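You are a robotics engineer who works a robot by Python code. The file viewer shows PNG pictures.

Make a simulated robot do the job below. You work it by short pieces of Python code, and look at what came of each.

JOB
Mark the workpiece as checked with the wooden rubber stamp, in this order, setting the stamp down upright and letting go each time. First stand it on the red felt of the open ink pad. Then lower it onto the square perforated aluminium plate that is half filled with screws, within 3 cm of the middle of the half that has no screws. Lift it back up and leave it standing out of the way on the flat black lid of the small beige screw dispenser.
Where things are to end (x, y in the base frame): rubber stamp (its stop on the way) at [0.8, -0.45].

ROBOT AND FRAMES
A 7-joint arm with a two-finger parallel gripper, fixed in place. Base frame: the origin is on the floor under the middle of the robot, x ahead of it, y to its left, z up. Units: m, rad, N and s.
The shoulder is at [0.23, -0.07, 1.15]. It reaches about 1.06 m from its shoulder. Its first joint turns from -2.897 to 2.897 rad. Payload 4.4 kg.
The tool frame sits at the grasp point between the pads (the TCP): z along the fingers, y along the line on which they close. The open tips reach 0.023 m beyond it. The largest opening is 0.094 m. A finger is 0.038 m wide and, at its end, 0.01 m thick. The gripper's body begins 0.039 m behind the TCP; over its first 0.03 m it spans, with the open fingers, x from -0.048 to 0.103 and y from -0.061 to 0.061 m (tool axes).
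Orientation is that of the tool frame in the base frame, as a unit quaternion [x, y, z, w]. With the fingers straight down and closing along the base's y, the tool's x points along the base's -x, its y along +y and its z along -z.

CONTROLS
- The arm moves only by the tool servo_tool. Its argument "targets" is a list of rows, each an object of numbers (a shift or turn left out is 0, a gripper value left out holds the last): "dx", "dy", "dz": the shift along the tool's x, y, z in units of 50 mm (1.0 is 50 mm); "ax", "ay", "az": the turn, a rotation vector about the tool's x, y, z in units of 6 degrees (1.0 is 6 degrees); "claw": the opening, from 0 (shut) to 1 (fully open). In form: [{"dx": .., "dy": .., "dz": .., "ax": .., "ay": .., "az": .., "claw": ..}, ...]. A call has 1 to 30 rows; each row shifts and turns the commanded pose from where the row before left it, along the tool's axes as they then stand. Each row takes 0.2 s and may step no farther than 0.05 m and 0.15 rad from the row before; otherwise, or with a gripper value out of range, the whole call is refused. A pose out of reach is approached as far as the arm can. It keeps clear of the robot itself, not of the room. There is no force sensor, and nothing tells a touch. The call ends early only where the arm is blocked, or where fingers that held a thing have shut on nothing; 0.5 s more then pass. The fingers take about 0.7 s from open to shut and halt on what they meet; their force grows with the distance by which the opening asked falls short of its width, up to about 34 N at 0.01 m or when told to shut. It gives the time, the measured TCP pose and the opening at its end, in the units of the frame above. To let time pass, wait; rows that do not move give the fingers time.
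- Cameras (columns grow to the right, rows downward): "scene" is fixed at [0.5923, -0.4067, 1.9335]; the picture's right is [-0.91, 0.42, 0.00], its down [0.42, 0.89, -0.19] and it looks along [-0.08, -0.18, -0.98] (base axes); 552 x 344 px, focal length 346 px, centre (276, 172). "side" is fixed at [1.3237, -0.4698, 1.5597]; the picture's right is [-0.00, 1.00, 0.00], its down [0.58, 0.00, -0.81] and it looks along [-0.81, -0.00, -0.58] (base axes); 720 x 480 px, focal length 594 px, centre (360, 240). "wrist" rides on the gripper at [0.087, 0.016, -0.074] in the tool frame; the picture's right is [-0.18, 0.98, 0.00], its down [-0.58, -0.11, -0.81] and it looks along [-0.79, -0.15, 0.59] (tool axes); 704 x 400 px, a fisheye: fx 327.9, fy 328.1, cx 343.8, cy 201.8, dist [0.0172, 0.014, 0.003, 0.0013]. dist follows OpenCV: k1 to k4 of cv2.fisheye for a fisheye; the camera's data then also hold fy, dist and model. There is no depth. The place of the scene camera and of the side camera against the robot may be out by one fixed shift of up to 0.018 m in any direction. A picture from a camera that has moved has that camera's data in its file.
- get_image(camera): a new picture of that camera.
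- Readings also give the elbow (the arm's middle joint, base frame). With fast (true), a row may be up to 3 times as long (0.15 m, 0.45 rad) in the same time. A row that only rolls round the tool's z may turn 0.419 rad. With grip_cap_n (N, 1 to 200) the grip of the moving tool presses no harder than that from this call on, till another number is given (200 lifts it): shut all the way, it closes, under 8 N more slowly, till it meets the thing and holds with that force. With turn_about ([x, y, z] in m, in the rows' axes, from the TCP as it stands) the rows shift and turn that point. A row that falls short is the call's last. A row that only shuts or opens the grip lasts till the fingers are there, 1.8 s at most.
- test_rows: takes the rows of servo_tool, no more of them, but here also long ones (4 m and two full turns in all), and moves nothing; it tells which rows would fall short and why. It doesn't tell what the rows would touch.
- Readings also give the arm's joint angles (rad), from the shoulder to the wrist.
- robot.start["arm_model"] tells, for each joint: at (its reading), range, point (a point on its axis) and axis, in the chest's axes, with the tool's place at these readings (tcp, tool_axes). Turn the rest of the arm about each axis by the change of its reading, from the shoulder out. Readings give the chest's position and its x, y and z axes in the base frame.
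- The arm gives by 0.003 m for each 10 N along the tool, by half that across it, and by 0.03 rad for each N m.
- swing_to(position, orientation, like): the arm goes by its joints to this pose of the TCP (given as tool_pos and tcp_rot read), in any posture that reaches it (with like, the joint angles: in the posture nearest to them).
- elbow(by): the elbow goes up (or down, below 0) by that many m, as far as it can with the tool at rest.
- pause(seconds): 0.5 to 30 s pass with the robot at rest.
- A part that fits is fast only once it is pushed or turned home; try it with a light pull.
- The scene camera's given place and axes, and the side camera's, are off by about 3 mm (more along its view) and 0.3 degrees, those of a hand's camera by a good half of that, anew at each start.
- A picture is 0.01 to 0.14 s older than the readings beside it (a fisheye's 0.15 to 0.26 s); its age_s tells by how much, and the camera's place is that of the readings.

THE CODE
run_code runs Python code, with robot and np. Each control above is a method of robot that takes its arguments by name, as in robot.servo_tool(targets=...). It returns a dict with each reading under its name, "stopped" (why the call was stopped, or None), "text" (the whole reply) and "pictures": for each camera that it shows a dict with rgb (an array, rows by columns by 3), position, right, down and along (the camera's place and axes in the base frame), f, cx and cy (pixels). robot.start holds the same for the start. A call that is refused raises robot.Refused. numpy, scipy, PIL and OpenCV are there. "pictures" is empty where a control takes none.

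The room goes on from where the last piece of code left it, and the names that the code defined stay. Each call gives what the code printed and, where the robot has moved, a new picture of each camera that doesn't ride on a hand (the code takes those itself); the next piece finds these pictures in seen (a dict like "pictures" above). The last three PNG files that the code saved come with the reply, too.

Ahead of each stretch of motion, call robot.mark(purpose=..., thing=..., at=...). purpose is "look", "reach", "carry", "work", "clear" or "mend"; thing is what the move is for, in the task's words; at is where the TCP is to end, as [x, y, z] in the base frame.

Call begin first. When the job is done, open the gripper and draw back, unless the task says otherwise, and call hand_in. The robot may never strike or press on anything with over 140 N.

Request:
begin()

```text
The code runs in /workdir/runs/start0.
t: 0.0
tool_pos: [0.6132, -0.0935, 1.2337]
tcp_rot: [0.0, 1.0, 0.0, -0.001]
gripper_width: 0.0941
joint angles: [0.042, -0.042, -0.019, 2.232, -0.002, 0.951, -0.061]
elbow: [0.2497, -0.0711, 1.6205]
chest position: [0.2312, -0.0008, 1.1501]
chest axes: [[1.0, 0.0002, -0.0011], [-0.0002, 1.0, 0.0003], [0.0011, -0.0003, 1.0]]
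at 0 s; pictures: scene, side
```

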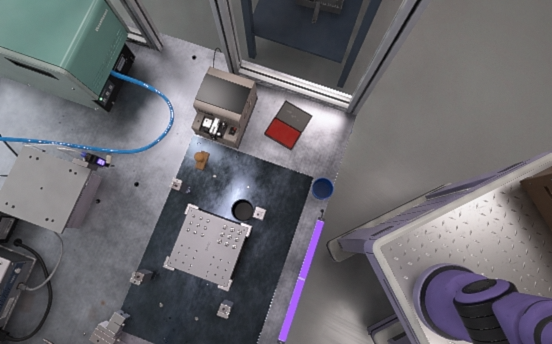

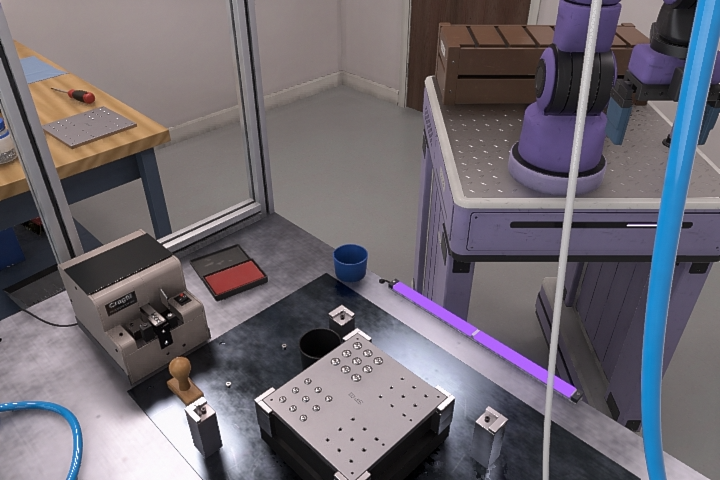

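```python
from PIL import Image
import cv2
print(robot.start.keys())
print(robot.start['arm_model'])
P={}
for c in ['scene','side','wrist']:
    r=robot.get_image(camera=c)
    P[c]=r['pictures'][c]
    print(c,{k:v for k,v in P[c].items() if k!='rgb'})
def crop(p,box,s,name):
    im=Image.fromarray(p['rgb'] if isinstance(p,dict) else p).crop(box)
    im=im.resize((im.width*s,im.height*s),Image.BICUBIC); im.save(name)
crop(P['scene'],(150,50,350,320),4,'a.png')
crop(P['side'],(40,210,320,480),4,'b.png')
crop(P['wrist'],(0,0,704,400),2,'c.png')
```

```text
dict_keys(['stopped', 'text', 't', 'tool_pos', 'tcp_rot', 'gripper_width', 'joint angles', 'elbow', 'chest position', 'chest axes', 'pictures', 'arm_model'])
{'at': [0.04241, -0.04224, -0.01868, 2.23263, -0.00105, 0.95138, -0.06056], 'range': [[-2.86234, 2.86234], [-1.46608, 2.05949], [-2.56563, 2.56563], [0.03491, 2.56563], [-2.86234, 2.86234], [-2.00713, 2.00713], [-3.00197, 3.00197]], 'point': [[-0.001, -0.0697, -0.1594], [-0.0012, -0.0697, 0.0006], [-0.0073, -0.0694, 0.1403], [0.0203, -0.0713, 0.4683], [0.1522, -0.0793, 0.4257], [0.3809, -0.0931, 0.2626], [0.381, -0.0932, 0.1926]], 'axis': [[0.0011, -0.0003, -1.0], [0.0423, 0.9991, -0.0002], [-0.0433, 0.0021, 0.9991], [0.0609, 0.9981, 0.0006], [0.8133, -0.0493, -0.5798], [0.0603, 0.9982, -0.0002], [0.001, -0.0003, -1.0]], 'slides': [False, False, False, False, False, False, False], 'tcp': [0.3811, -0.0932, 0.0856], 'tool_axes': [[-1.0, -0.0002, -0.001], [-0.0002, 1.0, -0.0003], [0.001, -0.0003, -1.0]]}
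scene {'position': array([ 0.5923, -0.4067,  1.9335]), 'right': array([-0.9058,  0.4238,  0.    ]), 'down': array([ 0.4157,  0.8886, -0.1938]), 'along': array([-0.0821, -0.1755, -0.981 ]), 'f': 345.9, 'cx': 276.0, 'cy': 172.0, 'age_s': 0.099}
side {'position': array([ 1.3237, -0.4698,  1.5597]), 'right': array([-0.0024,  1.    ,  0.    ]), 'down': array([ 0.5798,  0.0014, -0.8148]), 'along': array([-0.8148, -0.0019, -0.5798]), 'f': 593.9, 'cx': 360.0, 'cy': 240.0, 'age_s': 0.102}
wrist {'position': array([ 0.5275, -0.0773,  1.3082]), 'right': array([ 0.1838,  0.983 , -0.0012]), 'down': array([ 0.5834, -0.1081,  0.8049]), 'along': array([ 0.7911, -0.1486, -0.5933]), 'f': 327.9, 'cx': 343.8, 'cy': 201.8, 'fy': 328.1, 'dist': array([0.0172, 0.014 , 0.003 , 0.0013]), 'model': 'fisheye', 'age_s': 0.2}
at 0 s; pictures: a.png, b.png, c.png
```

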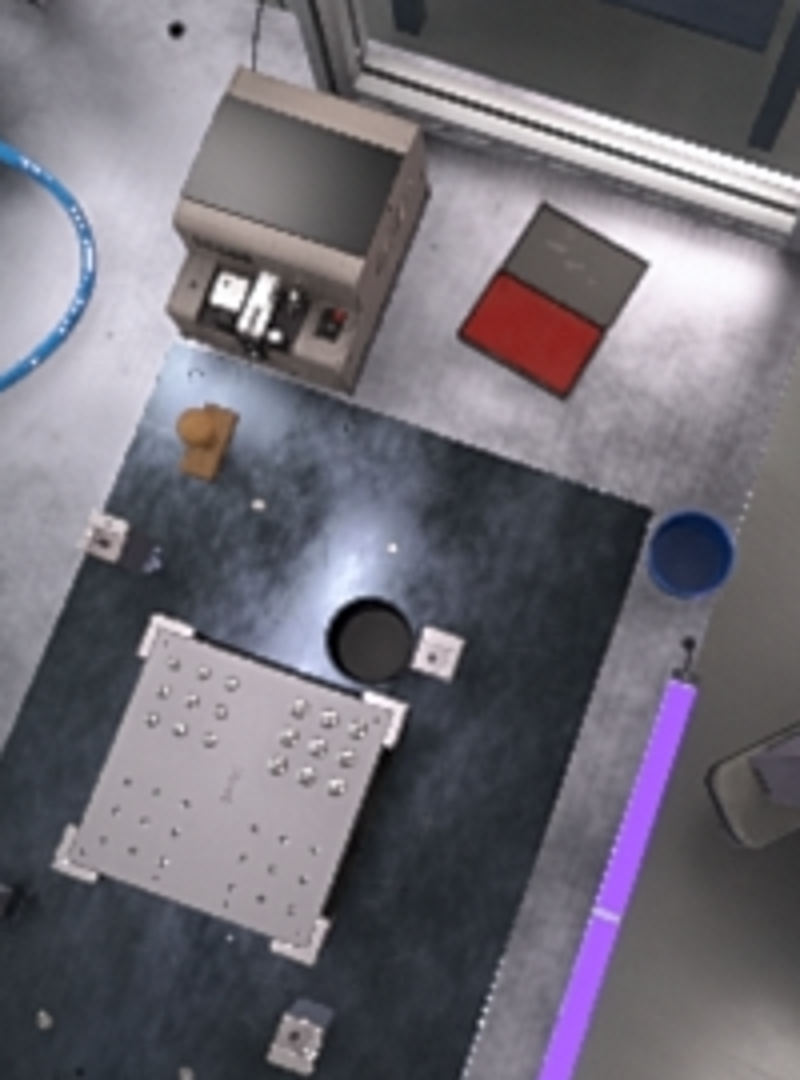

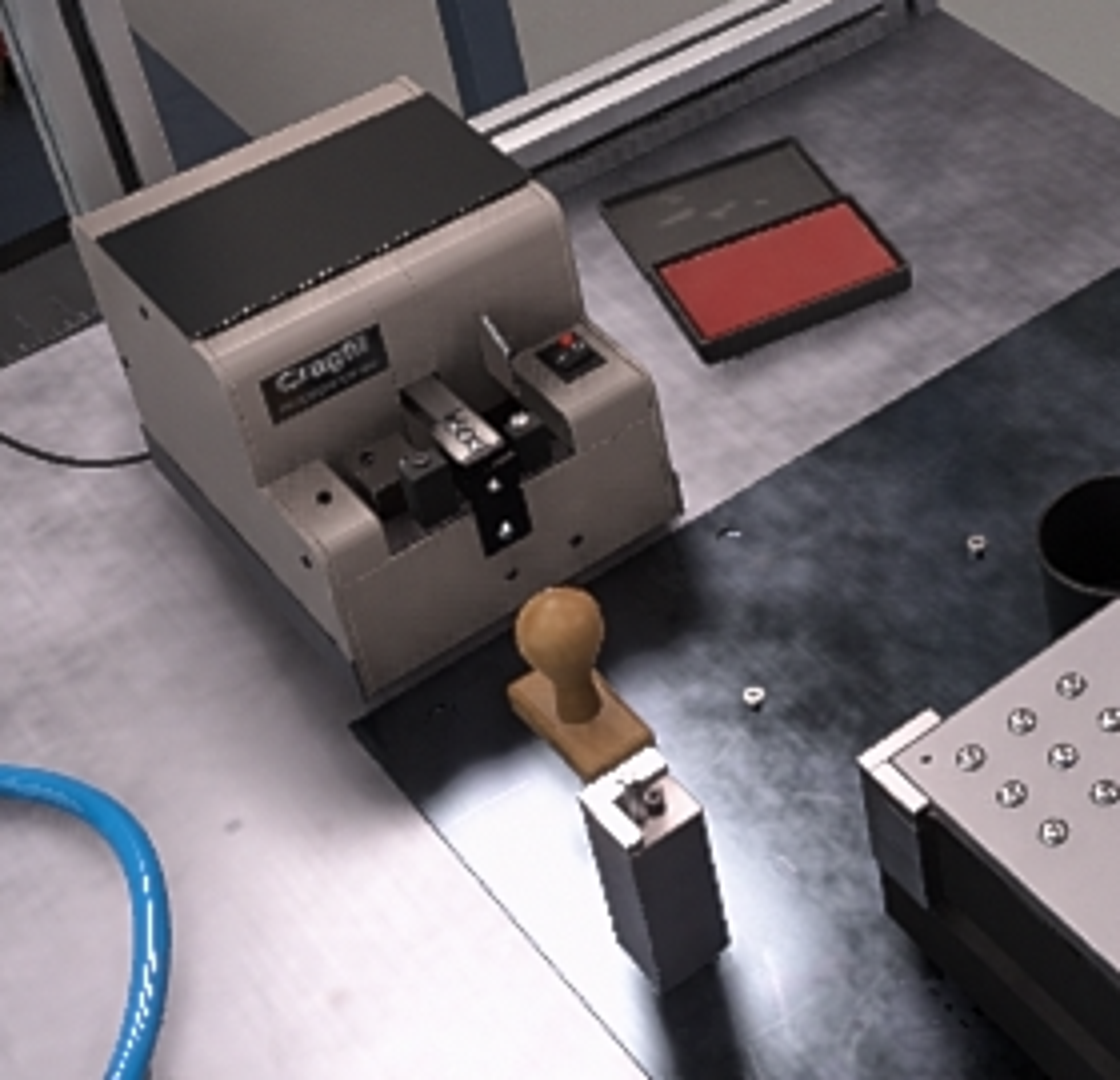

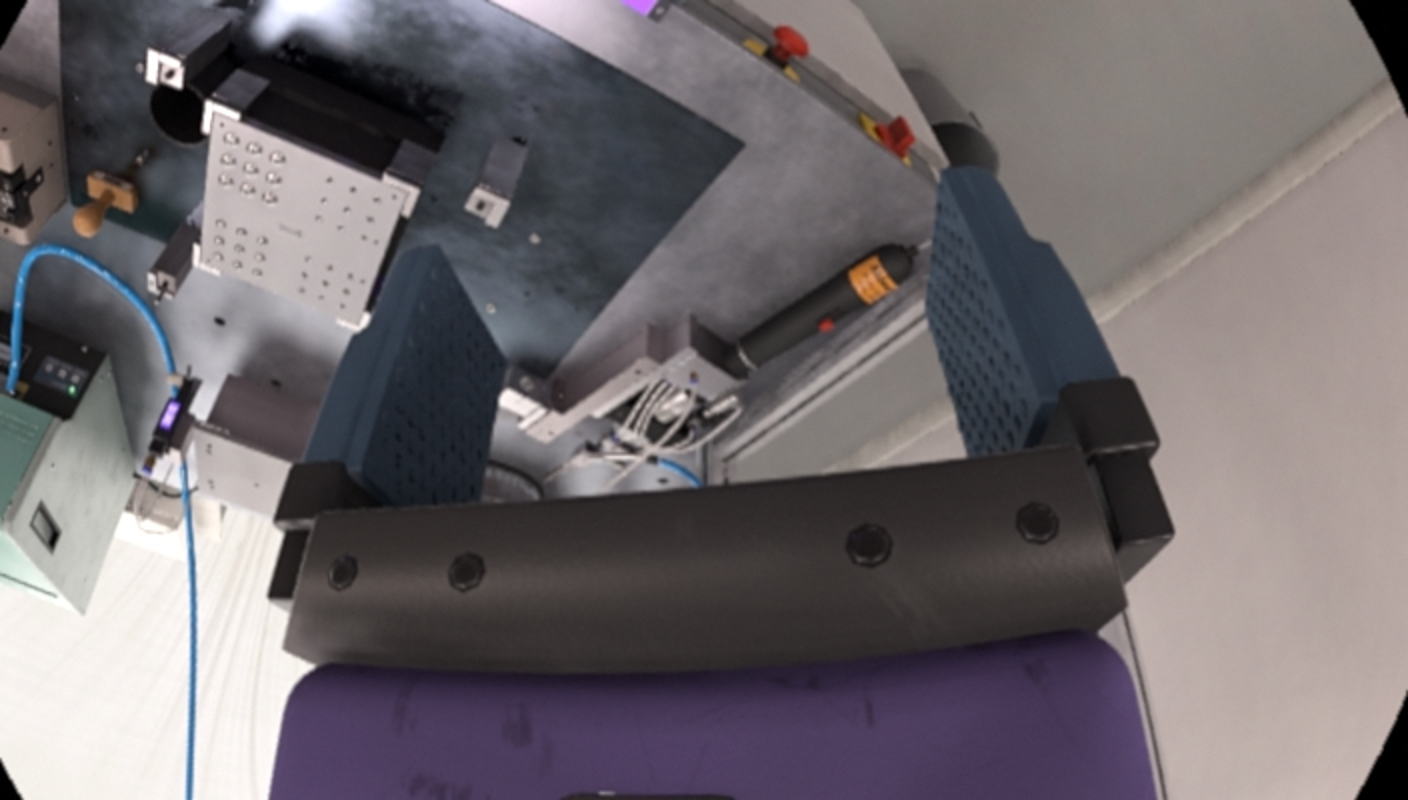

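```python
def grab(c,n=6):
    ps=[robot.get_image(camera=c)['pictures'][c] for _ in range(n)]
    p=dict(ps[-1]); p['rgb']=np.mean([q['rgb'].astype(float) for q in ps],0).round().astype(np.uint8); return p
for c in P: P[c]=grab(c)
from PIL import ImageDraw
def crop(p,box,s,name,grid=10,pts=None,gamma=1.0):
    a=p['rgb'] if isinstance(p,dict) else p
    if gamma!=1: a=(255*(a/255.)**gamma).astype(np.uint8)
    im=Image.fromarray(a).crop(box)
    im=im.resize((im.width*s,im.height*s),Image.BICUBIC)
    d=ImageDraw.Draw(im)
    if grid:
        for x in range(-(-box[0]//grid)*grid,box[2],grid):
            X=(x-box[0]+.5)*s; d.line([(X,0),(X,8)],fill='yellow'); d.text((X+2,8),str(x),fill='yellow')
        for y in range(-(-box[1]//grid)*grid,box[3],grid):
            Y=(y-box[1]+.5)*s; d.line([(0,Y),(8,Y)],fill='yellow'); d.text((10,Y-4),str(y),fill='yellow')
    if pts is not None:
        for q in pts:
            X=(q[0]-box[0]+.5)*s;Y=(q[1]-box[1]+.5)*s
            d.ellipse([X-2,Y-2,X+2,Y+2],fill='lime')
    im.save(name); return im
def ray(p,uv):
    u,v=uv
    if 'dist' in p:
        K=np.array([[p['f'],0,p['cx']],[0,p['fy'],p['cy']],[0,0,1]])
        x=(u-p['cx'])/p['f'];y=(v-p['cy'])/p['fy'];td=np.hypot(x,y);t=td;k=p['dist']
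        for _ in range(30): t=td/(1+k[0]*t**2+k[1]*t**4+k[2]*t**6+k[3]*t**8)
        d=np.array([x/td*np.sin(t),y/td*np.sin(t),np.cos(t)])
    else: d=np.array([(u-p['cx'])/p['f'],(v-p['cy'])/p['f'],1])
    d=d[0]*p['right']+d[1]*p['down']+d[2]*p['along']
    return np.array(p['position']),d/np.linalg.norm(d)
def proj(p,X):
    X=np.array(X)-p['position']; x,y,z=X@p['right'],X@p['down'],X@p['along']
    if 'dist' in p:
        r=np.hypot(x,y);t=np.arctan2(r,z);k=p['dist'];td=t*(1+k[0]*t**2+k[1]*t**4+k[2]*t**6+k[3]*t**8)
        return np.array([p['cx']+p['f']*td*x/r,p['cy']+p['fy']*td*y/r]).T
    return np.array([p['cx']+p['f']*x/z,p['cy']+p['f']*y/z]).T
def tri(obs):
    A=np.zeros((3,3));b=np.zeros(3);R=[ray(p,uv) for p,uv in obs]
    for o,d in R:
        M=np.eye(3)-np.outer(d,d);A+=M;b+=M@o
    X=np.linalg.solve(A,b)
    return X,[round(float(np.linalg.norm(np.cross(X-o,d))),4) for o,d in R]
def onz(p,uv,z):
    o,d=ray(p,uv);return o+d*(z-o[2])/d[2]
np.set_printoptions(precision=4,suppress=True)
crop(P['scene'],(155,140,275,300),7,'a.png')
crop(P['side'],(240,300,480,480),5,'b.png')
crop(P['wrist'],(20,10,230,180),6,'c.png')
```

```text
at 0 s; pictures: a.png, b.png, c.png
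```

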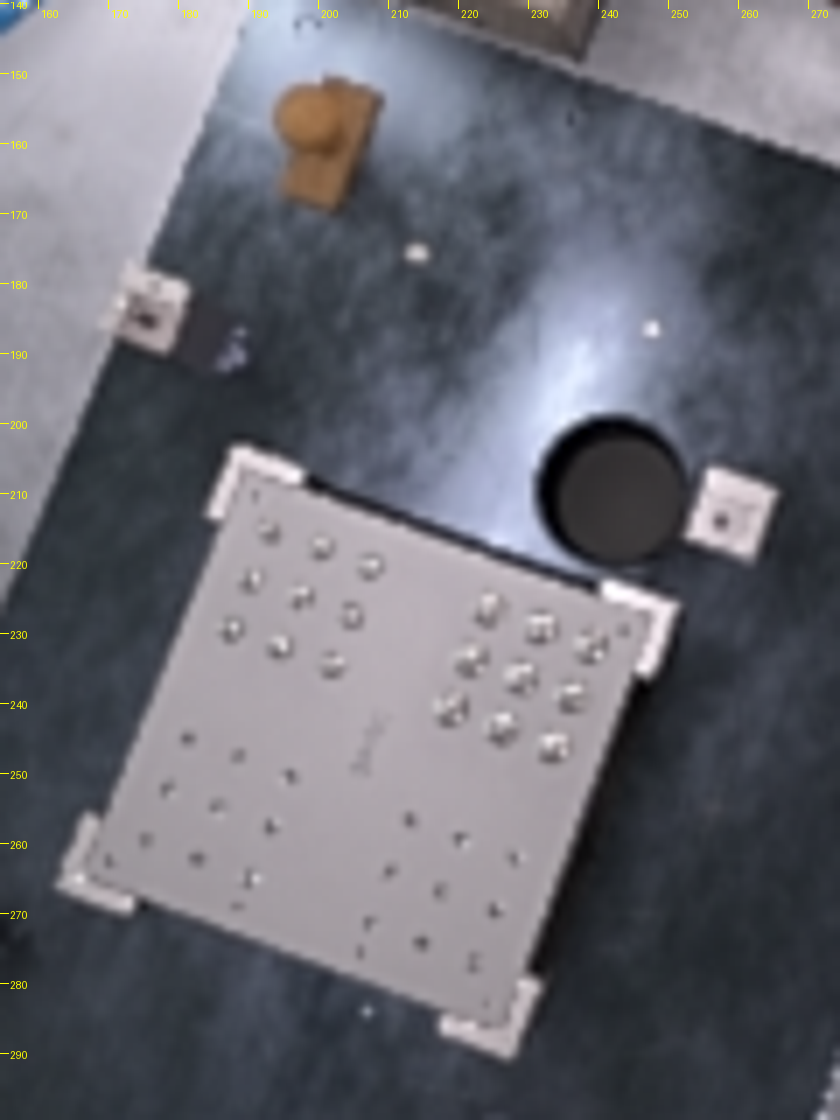

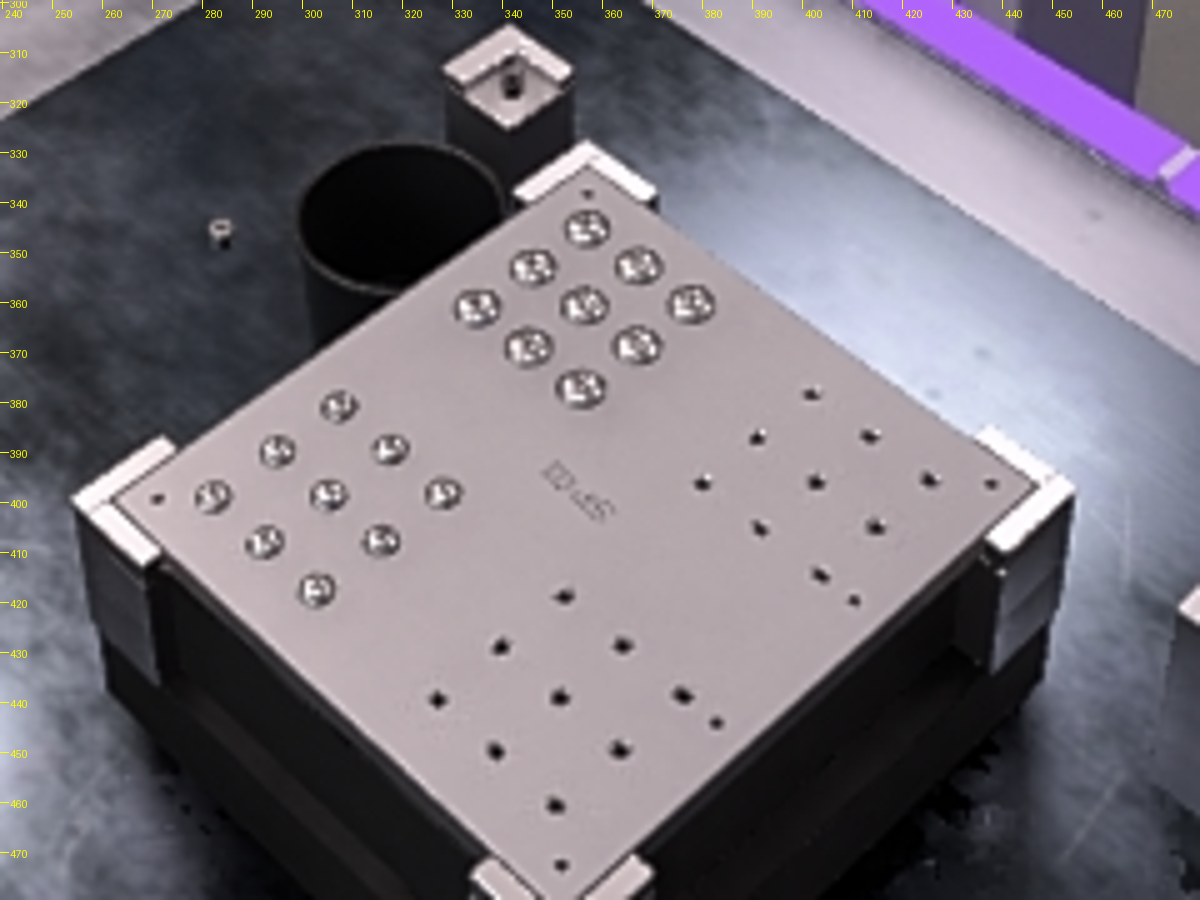

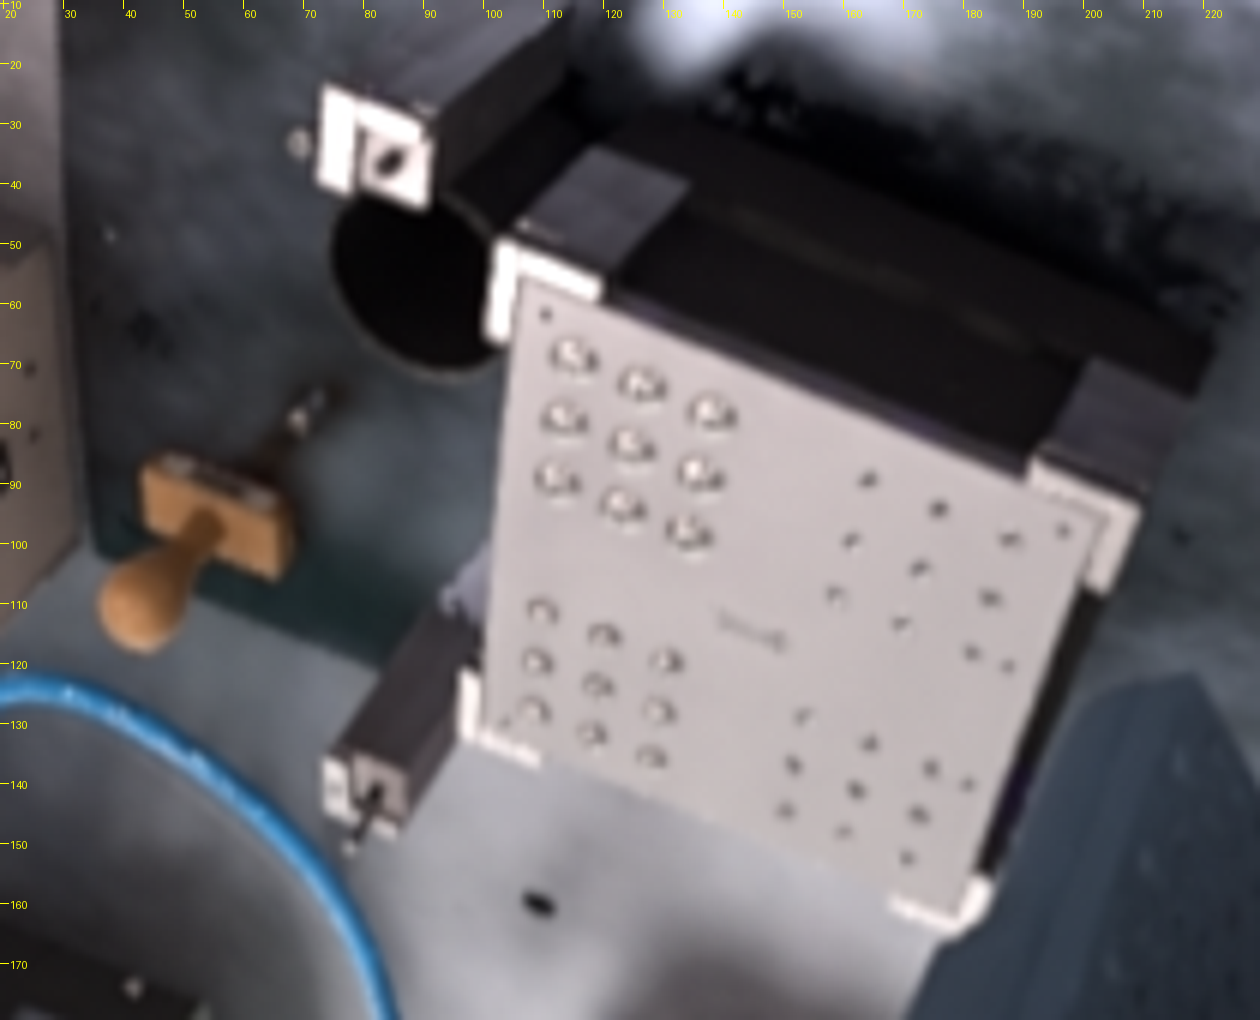

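```python
def px(box,s,L): return np.array(L,float)/s+np.array(box[:2])-.5
sc=px((155,140),7,[(624,630),(255,494),(487,1003),(515,857),(461,839),(410,820),(494,909),(440,890),(390,871),(474,962),(421,943),(369,923),(291,776),(238,756),(187,738),(271,827),(218,806),(168,788),(251,878),(197,858),(146,840)])
sd=px((240,300),5,[(587,193),(157,498),(991,484),(811,394),(757,438),(702,484),(870,436),(816,483),(760,528),(930,480),(876,527),(821,575),(564,596),(501,647),(437,700),(623,645),(560,697),(496,751),(682,695),(620,750),(555,805)])
wr=px((20,10),6,[(546,314),(504,721),(1063,530),(868,479),(851,540),(835,595),(938,509),(920,568),(901,624),(1011,540),(991,598),(972,653),(803,716),(793,765),(785,811),(869,742),(856,790),(844,832),(931,768),(919,814),(907,858)])
for a,b,c in zip(sc,sd,wr):
    X,e=tri([(P['scene'],a),(P['side'],b)])
    print(X,e,proj(P['wrist'],X)-c, tri([(P['scene'],a),(P['side'],b),(P['wrist'],c)]))
crop(P['scene'],(180,55,325,180),8,'a.png')
crop(P['side'],(150,345,230,425),12,'b.png',gamma=.7)
crop(P['side'],(50,220,280,320),6,'c.png',gamma=.7)
```

```text
[ 0.6651 -0.4756  0.9053] [0.0005, 0.0005] [-0.0188 11.6729] (array([ 0.6576, -0.4756,  0.8939]), [0.0083, 0.0029, 0.0068])
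[ 0.7835 -0.5936  0.9056] [0.0004, 0.0004] [ 1.3166 10.32  ] (array([ 0.7766, -0.5959,  0.8929]), [0.0091, 0.0028, 0.0076])
[ 0.7768 -0.3624  0.904 ] [0.0006, 0.0006] [ 1.1992 10.9507] (array([ 0.7706, -0.362 ,  0.8933]), [0.0081, 0.0022, 0.0071])
[ 0.7436 -0.4106  0.9031] [0.0007, 0.0007] [ 0.6856 10.2971] (array([ 0.7375, -0.4104,  0.8929]), [0.0076, 0.0022, 0.0064])
[ 0.7607 -0.4267  0.9042] [0.0008, 0.0008] [ 0.9406 10.6879] (array([ 0.7543, -0.4268,  0.8932]), [0.0082, 0.0023, 0.0069])
[ 0.7769 -0.4426  0.9039] [0.0008, 0.0008] [ 1.3617 10.5584] (array([ 0.7704, -0.4431,  0.8928]), [0.0084, 0.0022, 0.0072])
[ 0.7596 -0.395   0.9038] [0.0004, 0.0004] [ 1.0164 10.7861] (array([ 0.7532, -0.3948,  0.8931]), [0.008, 0.0022, 0.0069])
[ 0.7766 -0.4113  0.9041] [0.0004, 0.0004] [ 1.184  11.0227] (array([ 0.7701, -0.4113,  0.8928]), [0.0084, 0.0023, 0.0073])
[ 0.7923 -0.4272  0.9042] [0.0007, 0.0007] [ 1.5718 10.4773] (array([ 0.786 , -0.4277,  0.8932]), [0.0084, 0.0021, 0.0073])
[ 0.7753 -0.3793  0.9038] [0.0005, 0.0005] [ 0.9943 10.7647] (array([ 0.7691, -0.379 ,  0.8931]), [0.008, 0.0023, 0.0069])
[ 0.7919 -0.3955  0.9043] [0.0006, 0.0006] [ 1.0839 10.7853] (array([ 0.7857, -0.3954,  0.893 ]), [0.0083, 0.0024, 0.0071])
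[ 0.8081 -0.4117  0.9044] [0.0005, 0.0005] [ 1.21   10.5338] (array([ 0.8021, -0.4118,  0.893 ]), [0.0083, 0.0024, 0.0071])
[ 0.8147 -0.4802  0.9038] [0.0011, 0.0011] [ 1.9731 10.0029] (array([ 0.8084, -0.4814,  0.8925]), [0.0087, 0.002, 0.0075])
[ 0.8314 -0.4968  0.9043] [0.0008, 0.0008] [1.7607 9.997 ] (array([ 0.8253, -0.4982,  0.8925]), [0.0088, 0.0023, 0.0075])
[ 0.8478 -0.5127  0.9044] [0.001, 0.001] [1.6397 9.7149] (array([ 0.842 , -0.5142,  0.8924]), [0.0087, 0.0024, 0.0074])
[ 0.8301 -0.4646  0.9035] [0.0009, 0.0009] [1.7166 9.8273] (array([ 0.8242, -0.4656,  0.8922]), [0.0084, 0.0021, 0.0073])
[ 0.8466 -0.4813  0.9041] [0.0006, 0.0006] [1.6049 9.7997] (array([ 0.8408, -0.4825,  0.8924]), [0.0085, 0.0023, 0.0073])
[ 0.8627 -0.4971  0.904 ] [0.0008, 0.0008] [1.8721 9.8327] (array([ 0.8568, -0.4986,  0.8918]), [0.0089, 0.0023, 0.0077])
[ 0.8454 -0.4493  0.9033] [0.001, 0.001] [1.9852 9.6492] (array([ 0.8396, -0.4503,  0.8923]), [0.0084, 0.002, 0.0074])
[ 0.8624 -0.4657  0.904 ] [0.0007, 0.0007] [1.6421 9.988 ] (array([ 0.8566, -0.4668,  0.8919]), [0.0087, 0.0024, 0.0075])
[ 0.8786 -0.4817  0.9045] [0.001, 0.001] [1.5413 9.8356] (array([ 0.8731, -0.4829,  0.892 ]), [0.0088, 0.0025, 0.0075])
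at 0 s; pictures: a.png, b.png, c.png
```

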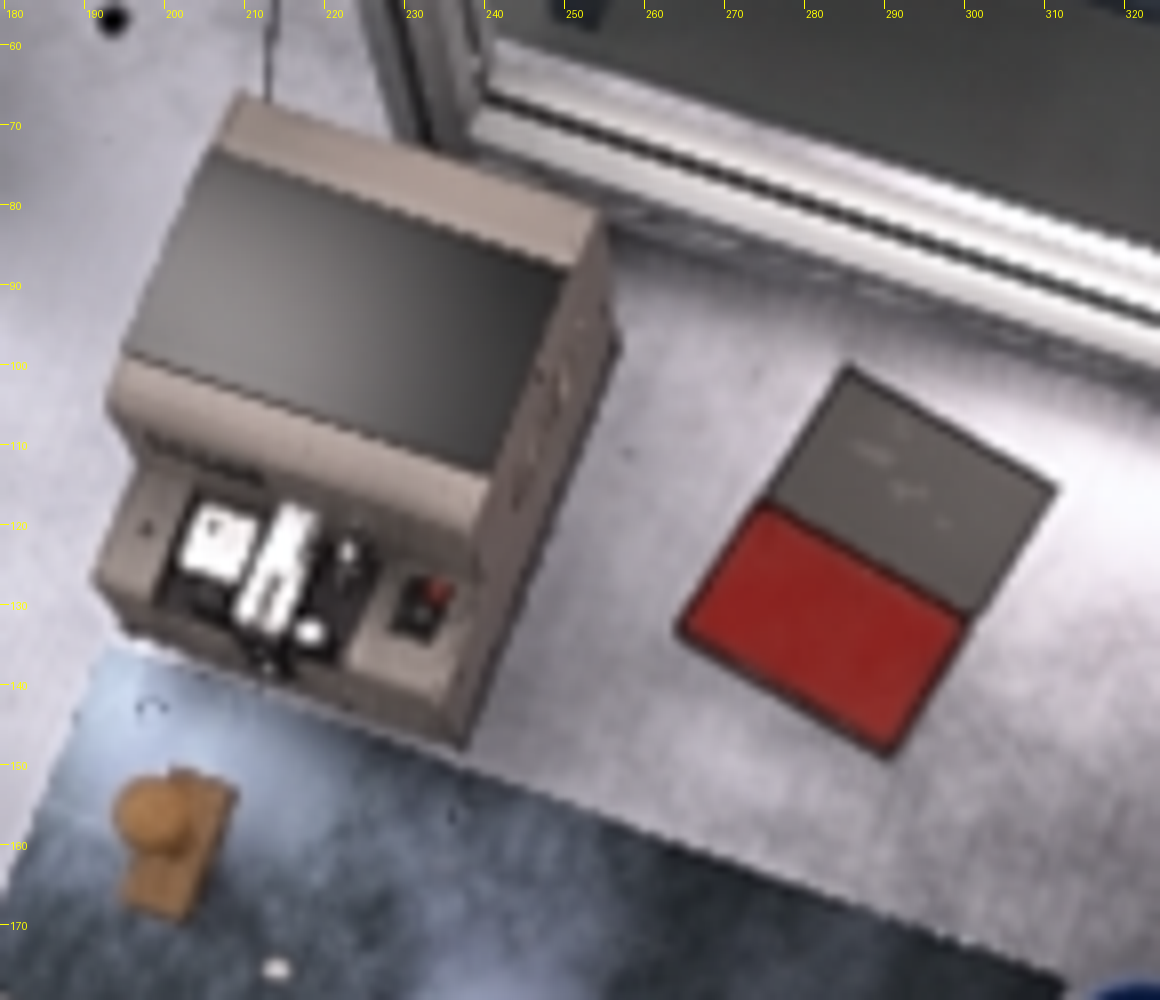

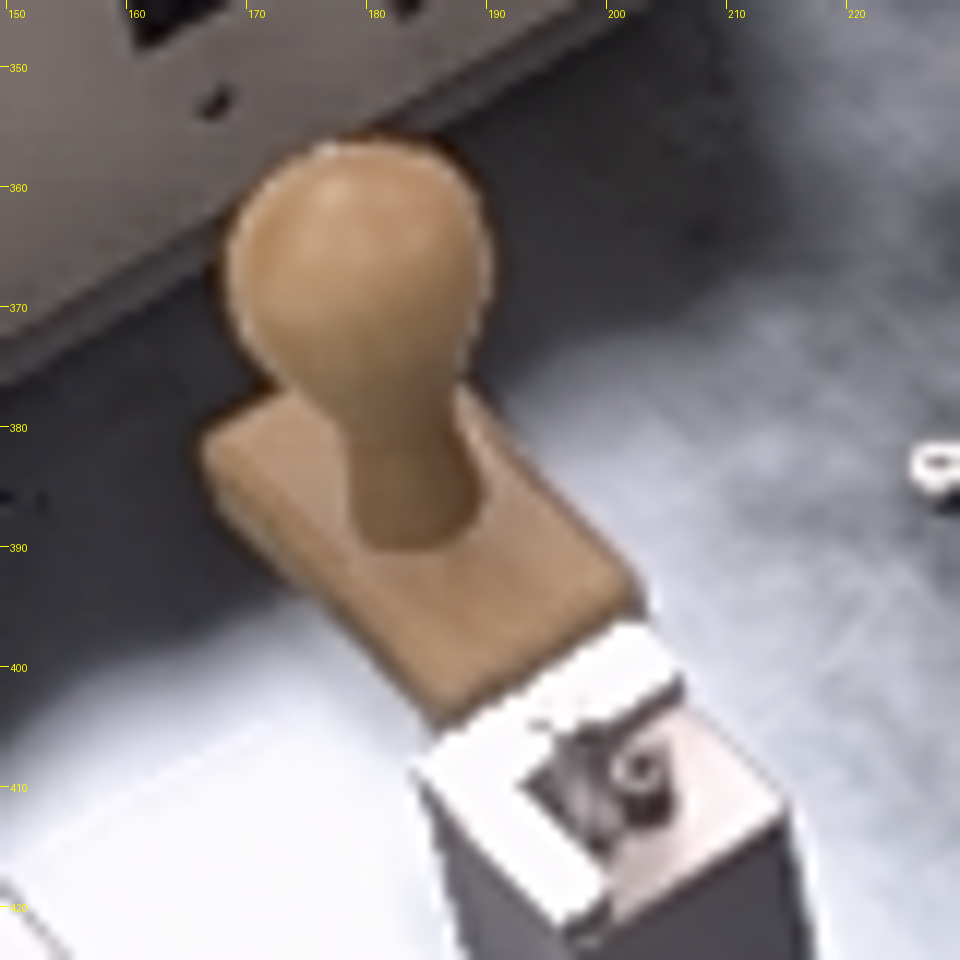

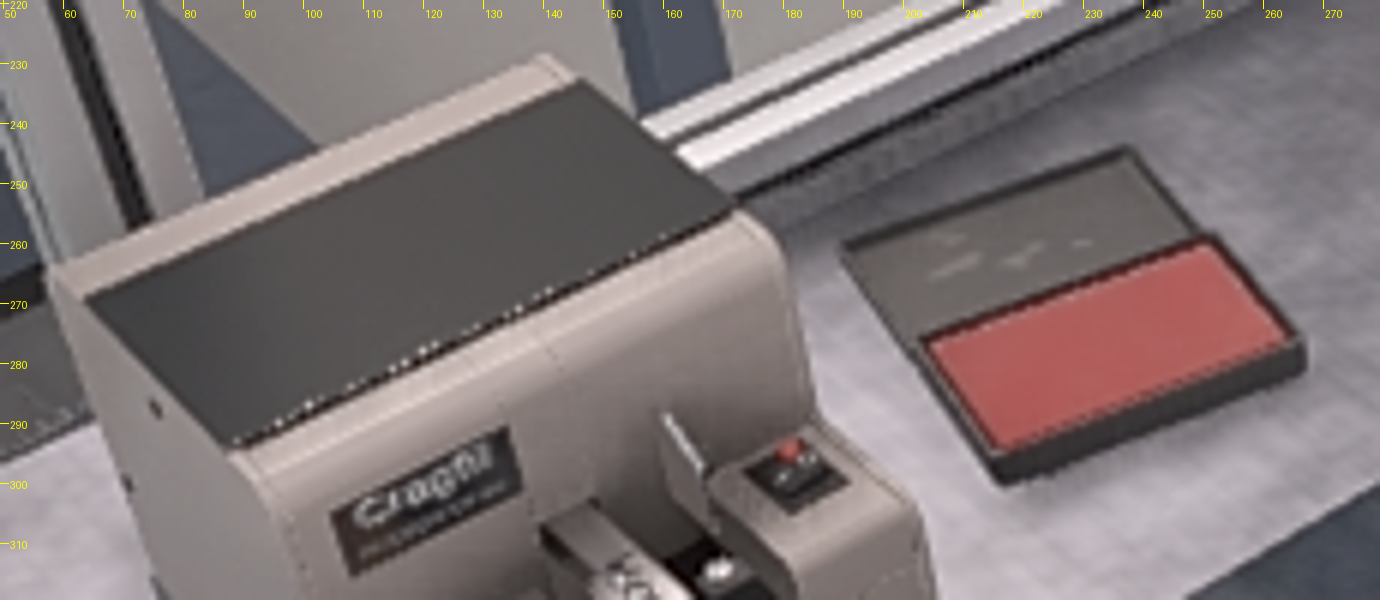

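```python
def T(a,b,ba=(180,55),sa=8,bb=(50,220),sb=6):
    X,e=tri([(P['scene'],px(ba,sa,a)),(P['side'],px(bb,sb,b))]);print(X,e);return X
print('lid');lid=np.array([T((214,148),(84,300)),T((567,272),(580,78)),T((490,477),(736,205)),T((123,351),(231,446))])
print('felt');felt=np.array([T((765,504),(927,343)),T((964,625),(1207,243)),T((886,747),(1288,338)),T((685,626),(1004,451))])
print('stamp');knob=T((153,815),(360,268),bb=(150,345),sb=12)
base=np.array([T((120,897),(445,715),bb=(150,345),sb=12),T((182,920),(635,578),bb=(150,345),sb=12),T((172,767),(200,443),bb=(150,345),sb=12)])
print('screws');T((416,253),(753,695),ba=(155,140),sa=7,bb=(40,210),sb=4);T((652,329),(221,229),ba=(155,140),sa=7,bb=(240,300),sb=5)
print(lid.mean(0),felt.mean(0))
H=np.array([tri([(P['scene'],a),(P['side'],b)])[0] for a,b in zip(sc,sd)])
from scipy.optimize import least_squares
kw=px((20,10),6,(141,609))
f=lambda s:np.r_[(proj(P['wrist'],H+s)-wr).ravel(),3*(proj(P['wrist'],knob+s)-kw)]
r=least_squares(f,np.zeros(3));print(r.x,np.std(r.fun),r.fun[-2:]/3)
tcp=np.array(robot.start['tool_pos'])
pts=[proj(P['side'],tcp+np.array([x,y,-.023])) for x in(-.019,.019) for y in (-.057,-.047,.047,.057)]
crop(P['side'],(590,40,720,170),8,'a.png',pts=pts,gamma=.6)
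crop(P['side'],(0,0,720,480),2,'b.png',grid=50,gamma=.7)
crop(P['scene'],(0,0,552,344),3,'c.png',grid=50,gamma=.7)
```

```text
lid
[ 0.5733 -0.9472  0.9661] [0.0017, 0.0017]
[ 0.4734 -0.8431  0.9696] [0.0015, 0.0015]
[ 0.532  -0.7827  0.9674] [0.0017, 0.0017]
[ 0.6355 -0.8845  0.9683] [0.0011, 0.0011]
felt
[ 0.4238 -0.7748  0.831 ] [0.0008, 0.0008]
[ 0.3714 -0.6917  0.832 ] [0.0009, 0.0009]
[ 0.4235 -0.6576  0.8332] [0.0007, 0.0007]
[ 0.4764 -0.7401  0.8304] [0.0002, 0.0002]
stamp
[ 0.7025 -0.7438  0.8811] [0.001, 0.001]
[ 0.733  -0.7336  0.8324] [0.0013, 0.0013]
[ 0.7135 -0.7133  0.8354] [0.0013, 0.0013]
[ 0.6925 -0.7742  0.8367] [0.0018, 0.0018]
screws
[ 0.6878 -0.6802  0.8275] [0.001, 0.001]
[ 0.603  -0.601   0.8262] [0.0006, 0.0006]
[ 0.5536 -0.8644  0.9678] [ 0.4238 -0.716   0.8316]
[-0.0157  0.0024 -0.0101] 0.4633661871004747 [0.2274 0.4601]
at 0 s; pictures: a.png, b.png, c.png
```

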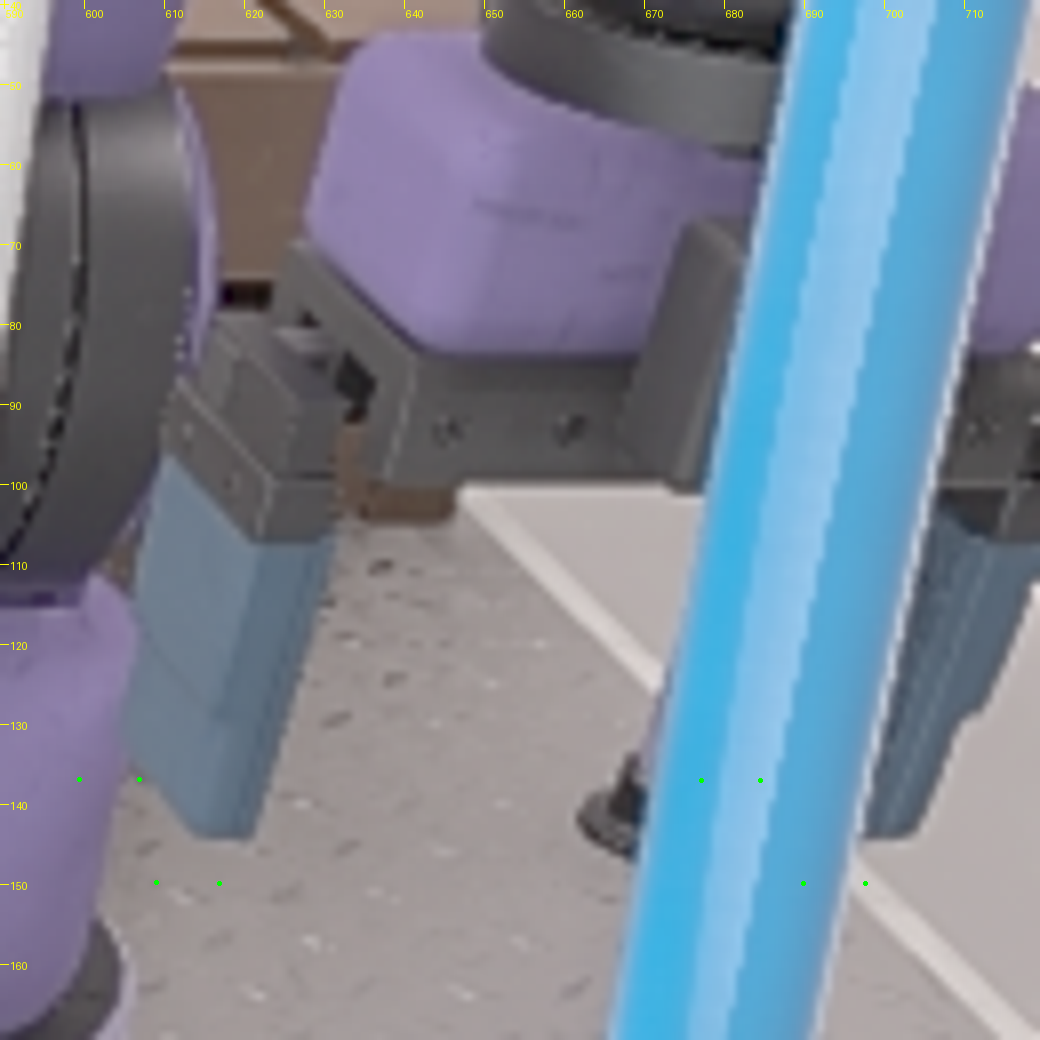

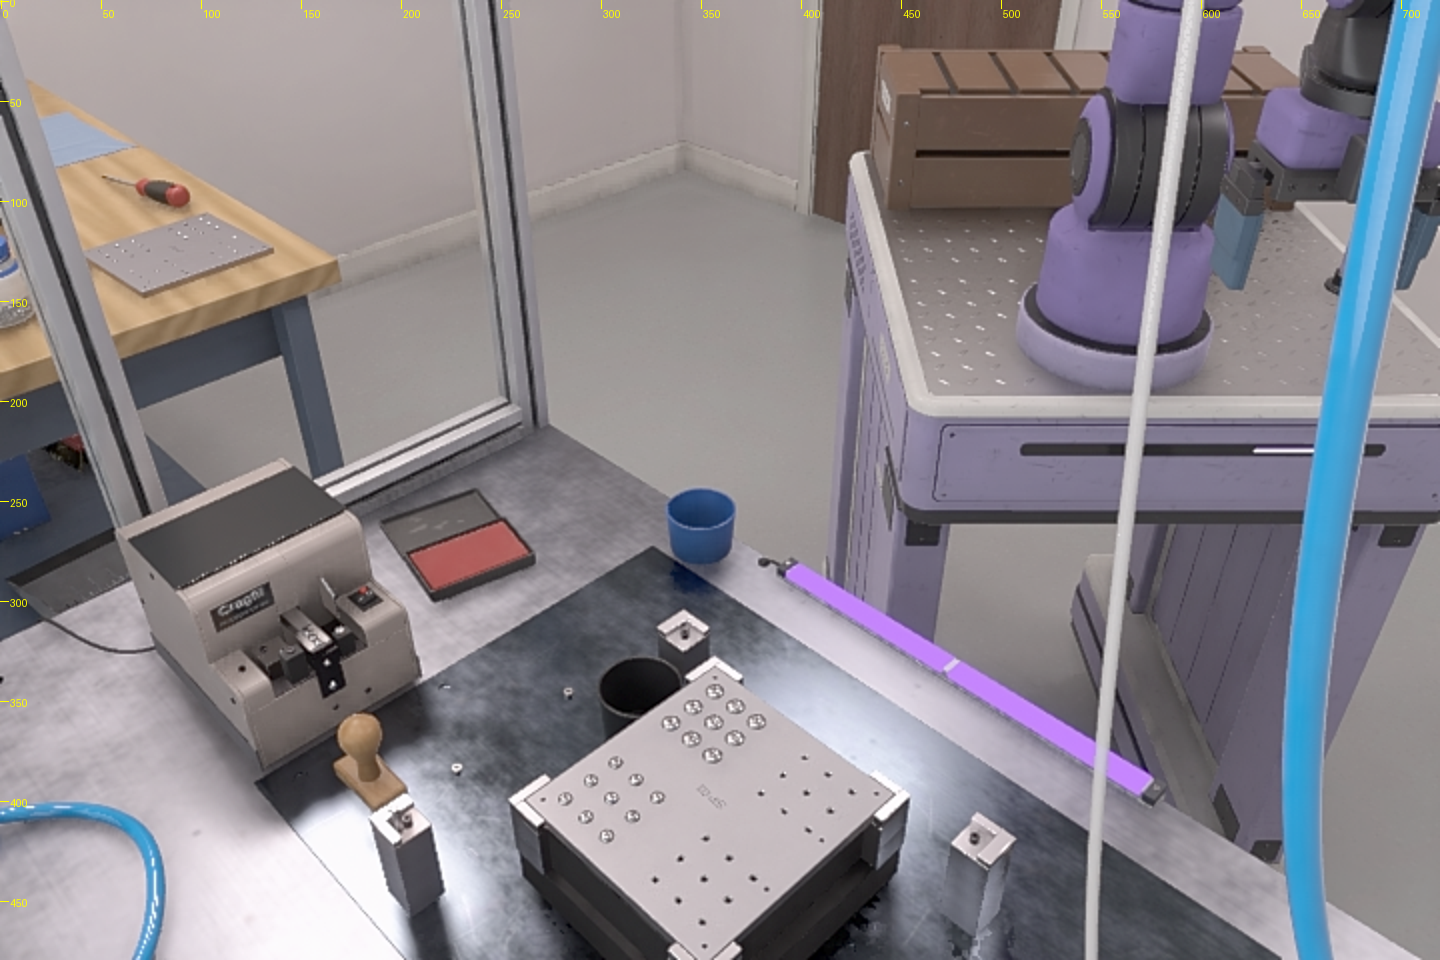

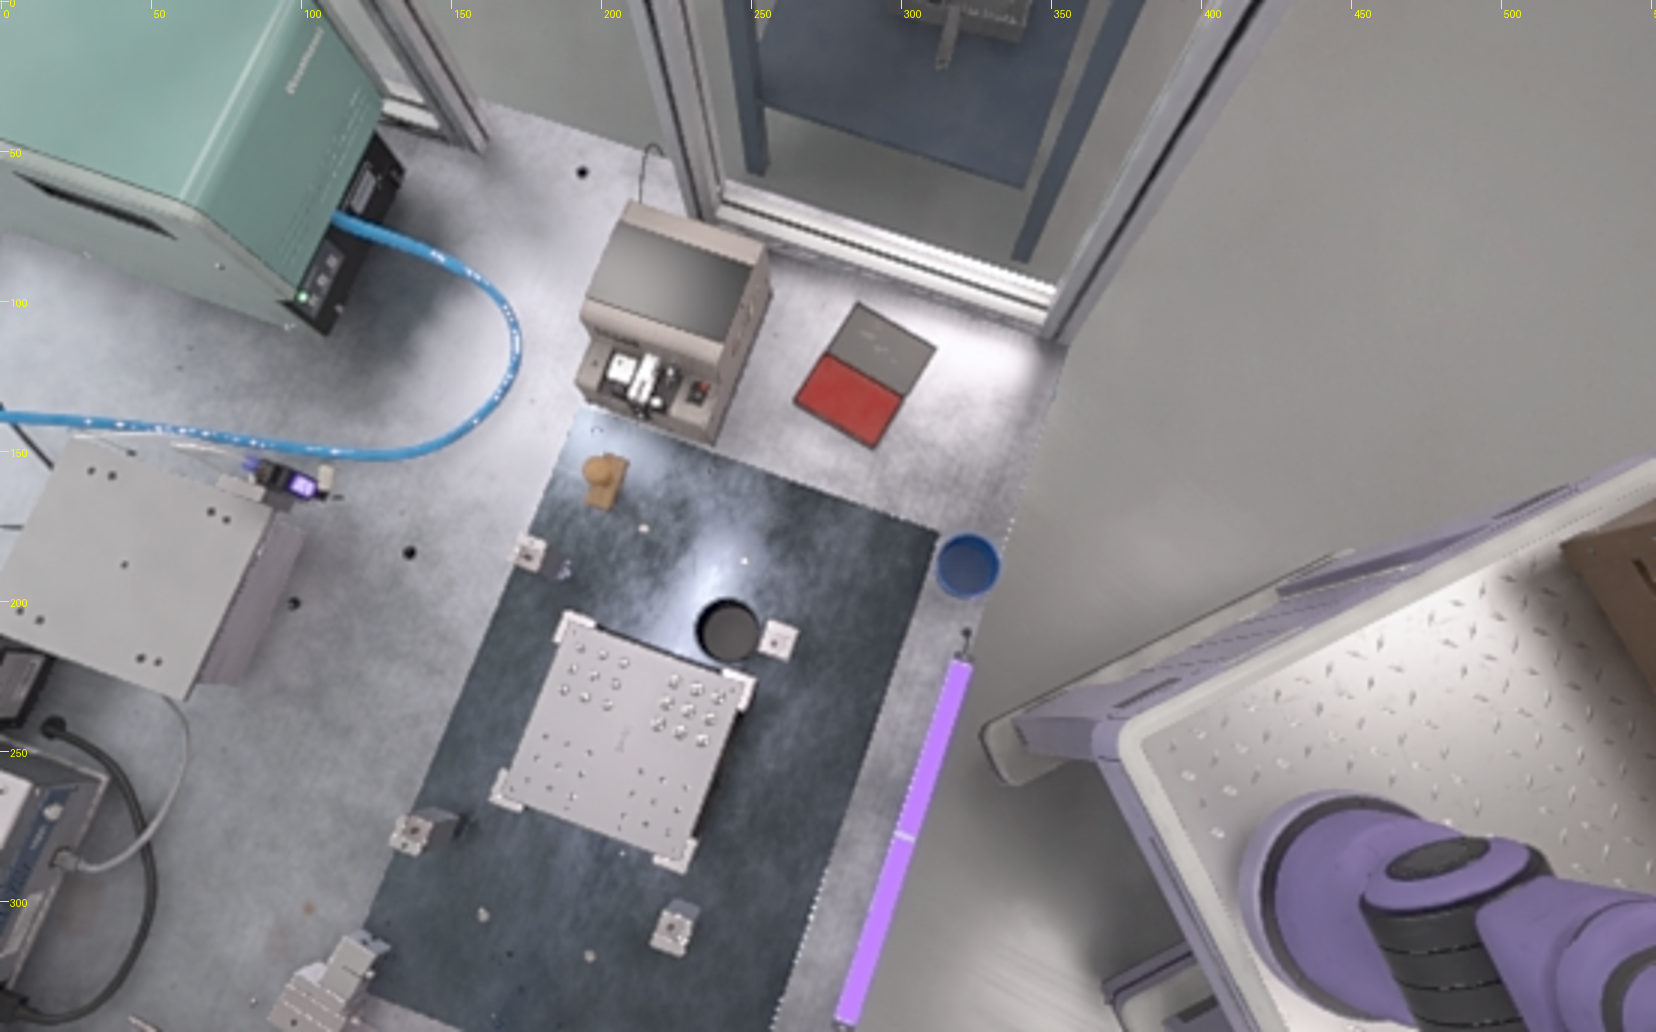

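```python
S=r.x.copy()
def TT(a,b,n):
    X,e=tri([(P['scene'],px((0,0),3,a)),(P['side'],px((0,0),2,b))]);print(n,X+S,e);return X+S
TT((1068,346),(549,425),'table corner')
TT((939,533),(652,547),'mat corner')
TT((581,408),(256,782),'mat corner2')
TT((530,553),(405,820),'post')
TT((1054,290),(512,402),'window inner corner')
n=np.array([.7071,.7071,0]);t=np.array([-.7071,.7071,0])
for nm,uv in [('postbase',(1048,340)),('post2base',(703,222)),('rail',(900,292))]:
    X=onz(P['scene'],px((0,0),3,uv),.82)+S;print(nm,X,'n',X@n,'t',X@t)
for nm,X in [('lid',lid.mean(0)+S),('felt',felt.mean(0)+S),('knob',knob+S)]: print(nm,X,'n',X@n,'t',X@t)
print((lid+S)@n,(lid+S)@t)
from scipy.spatial.transform import Rotation as Ro, Slerp
def Rz(az):
    a=np.radians(az);x=np.array([np.cos(a),np.sin(a),0]);z=np.array([0,0,-1.]);return Ro.from_matrix(np.c_[x,np.cross(z,x),z])
state=dict(p=np.array(robot.start['tool_pos']),R=Ro.from_quat(robot.start['tcp_rot']))
def bez(C,u):
    C=[np.array(c,float) for c in C]
    while len(C)>1: C=[a*(1-u)+b*u for a,b in zip(C,C[1:])]
    return C[0]
sm=lambda u:(1-np.cos(np.pi*np.clip(u,0,1)))/2
def plan(ctrl,az,N,claw=None,rot=(0,1),ease=sm,st=None):
    st=st or state
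    p0,R0=st['p'],st['R'];sl=Slerp([0,1],Ro.concatenate([R0,Rz(az)]))
    rows=[];p,R=p0,R0;pts=[]
    for i in range(1,N+1):
        u=i/N;q=bez([p0]+list(ctrl),ease(u));Q=sl(sm((u-rot[0])/(rot[1]-rot[0])))
        d=R.inv().apply(q-p)/.05;a=np.degrees((R.inv()*Q).as_rotvec())/6
        row=dict(zip(['dx','dy','dz','ax','ay','az'],map(float,np.r_[d,a])))
        if claw is not None: row['claw']=float(claw(u) if callable(claw) else claw)
        rows.append(row);p,R=q,Q;pts.append(q)
    print('max step',max(np.linalg.norm([r['dx'],r['dy'],r['dz']]) for r in rows)*.05,max(np.linalg.norm([r['ax'],r['ay'],r['az']]) for r in rows)*np.radians(6))
    return rows,dict(p=p,R=R),np.array(pts)
K=knob+S
rows,end,pts=plan([(0.66,-0.42,1.19),(K[0],K[1],1.10),(K[0],K[1],0.95)],45,27)
print(pts)
print(robot.test_rows(targets=rows)['text'])
def long(seq):
    p,R=state['p'],state['R'];rows=[]
    for q,az in seq:
        q=np.array(q);Q=Rz(az);d=R.inv().apply(q-p)/.05;a=np.degrees((R.inv()*Q).as_rotvec())/6
        rows.append(dict(zip(['dx','dy','dz','ax','ay','az'],map(float,np.r_[d,a]))));p,R=q,Q
    return rows
print(robot.test_rows(targets=long([((.687,-.741,.95),45),((.687,-.741,.873),45),((.66,-.70,1.0),45),((.408,-.714,1.0),122),((.408,-.714,.885),122),((.41,-.71,1.03),122),((.797,-.445,1.03),135),((.797,-.445,.957),135),((.797,-.445,1.08),135),((.538,-.862,1.09),135),((.538,-.862,1.02),135),((.538,-.862,1.14),135)]))['text'])
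```

```text
table corner [ 0.1546 -0.6687  0.8078] [0.0001, 0.0001]
mat corner [ 0.3826 -0.5378  0.8102] [0.0005, 0.0005]
mat corner2 [ 0.6821 -0.835   0.8113] [0.0013, 0.0013]
post [ 0.7796 -0.6851  0.8878] [0.0003, 0.0003]
window inner corner [ 0.1505 -0.7174  0.8385] [0.0087, 0.0087]
postbase [ 0.1726 -0.6842  0.8099] n -0.36177532820871666 t -0.6058659130388986
post2base [ 0.4683 -0.9819  0.8099] n -0.36313884639969446 t -1.025447210428593
rail [ 0.2992 -0.8073  0.8099] n -0.3593381115939935 t -0.7823983076519164
lid [ 0.5379 -0.862   0.9577] n -0.22918614133354703 t -0.9898710906907718
felt [ 0.4081 -0.7137  0.8215] n -0.21605247582127796 t -0.7932071704958983
knob [ 0.6869 -0.7414  0.871 ] n -0.03855197406248081 t -1.0099366146520152
[-0.2738 -0.2708 -0.1867 -0.1855] [-1.0624 -0.9182 -0.9169 -1.062 ]
max step 0.049228649993316706 0.13700054959639726
[[ 0.6137 -0.0968  1.2333]
 [ 0.6151 -0.1067  1.2319]
 [ 0.6174 -0.123   1.2296]
 [ 0.6205 -0.1455  1.2263]
 [ 0.6243 -0.1738  1.222 ]
 [ 0.6288 -0.2074  1.2164]
 [ 0.6337 -0.2456  1.2097]
 [ 0.639  -0.2876  1.2015]
 [ 0.6445 -0.3325  1.192 ]
 [ 0.65   -0.3792  1.1811]
 [ 0.6554 -0.4265  1.1687]
 [ 0.6605 -0.4733  1.1549]
 [ 0.6653 -0.5183  1.1397]
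 [ 0.6697 -0.5606  1.1234]
 [ 0.6736 -0.5991  1.1062]
 [ 0.6769 -0.6331  1.0882]
 [ 0.6797 -0.6622  1.0698]
 [ 0.6819 -0.6861  1.0515]
 [ 0.6837 -0.7049  1.0334]
 [ 0.6849 -0.7189  1.0162]
 [ 0.6858 -0.7287  1.0002]
 [ 0.6863 -0.7351  0.9858]
 [ 0.6867 -0.7387  0.9734]
 [ 0.6868 -0.7405  0.9634]
 [ 0.6869 -0.7412  0.956 ]
 [ 0.6869 -0.7414  0.9515]
 [ 0.6869 -0.7414  0.95  ]]
every row is in reach
every row is in reach
at 0 s; pictures: scene, side
```

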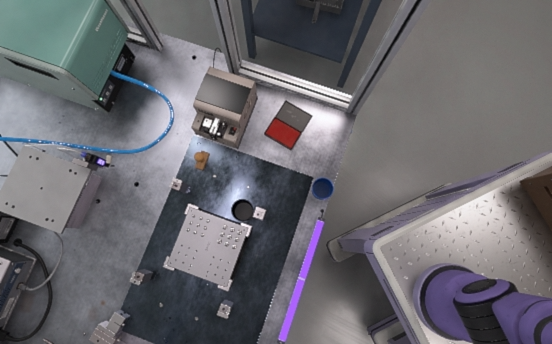

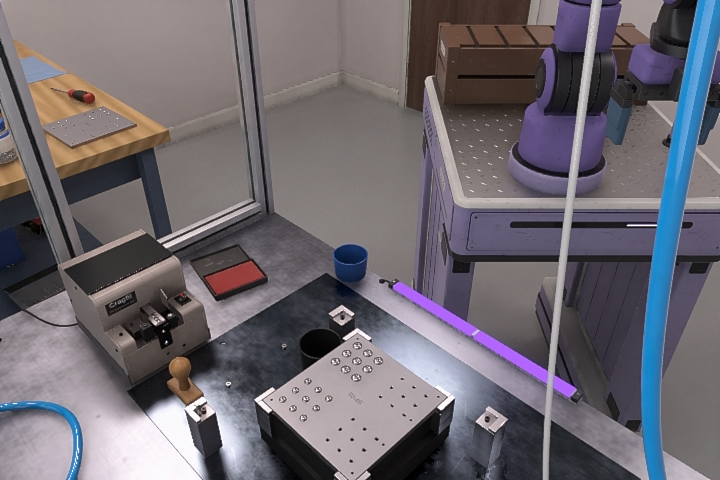

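```python
def sh(p,s=None):
    q=dict(p);q['position']=p['position']+(S if s is None else s);return q
print(tri([(sh(P['side']),px((150,345),12,(637,768))),(P['wrist'],px((20,10),6,(350,848)))]))
print(tri([(sh(P['side']),px((150,345),12,(412,768))),(P['wrist'],px((20,10),6,(326,812)))]))
crop(P['wrist'],(25,70,105,165),11,'a.png',gamma=.7)
crop(P['side'],(170,385,240,465),11,'b.png',gamma=1.5)
```

```text
(array([ 0.788 , -0.6826,  0.9059]), [0.0044, 0.0044])
(array([ 0.7799, -0.7097,  0.8899]), [0.0003, 0.0003])
at 0 s; pictures: a.png, b.png
```

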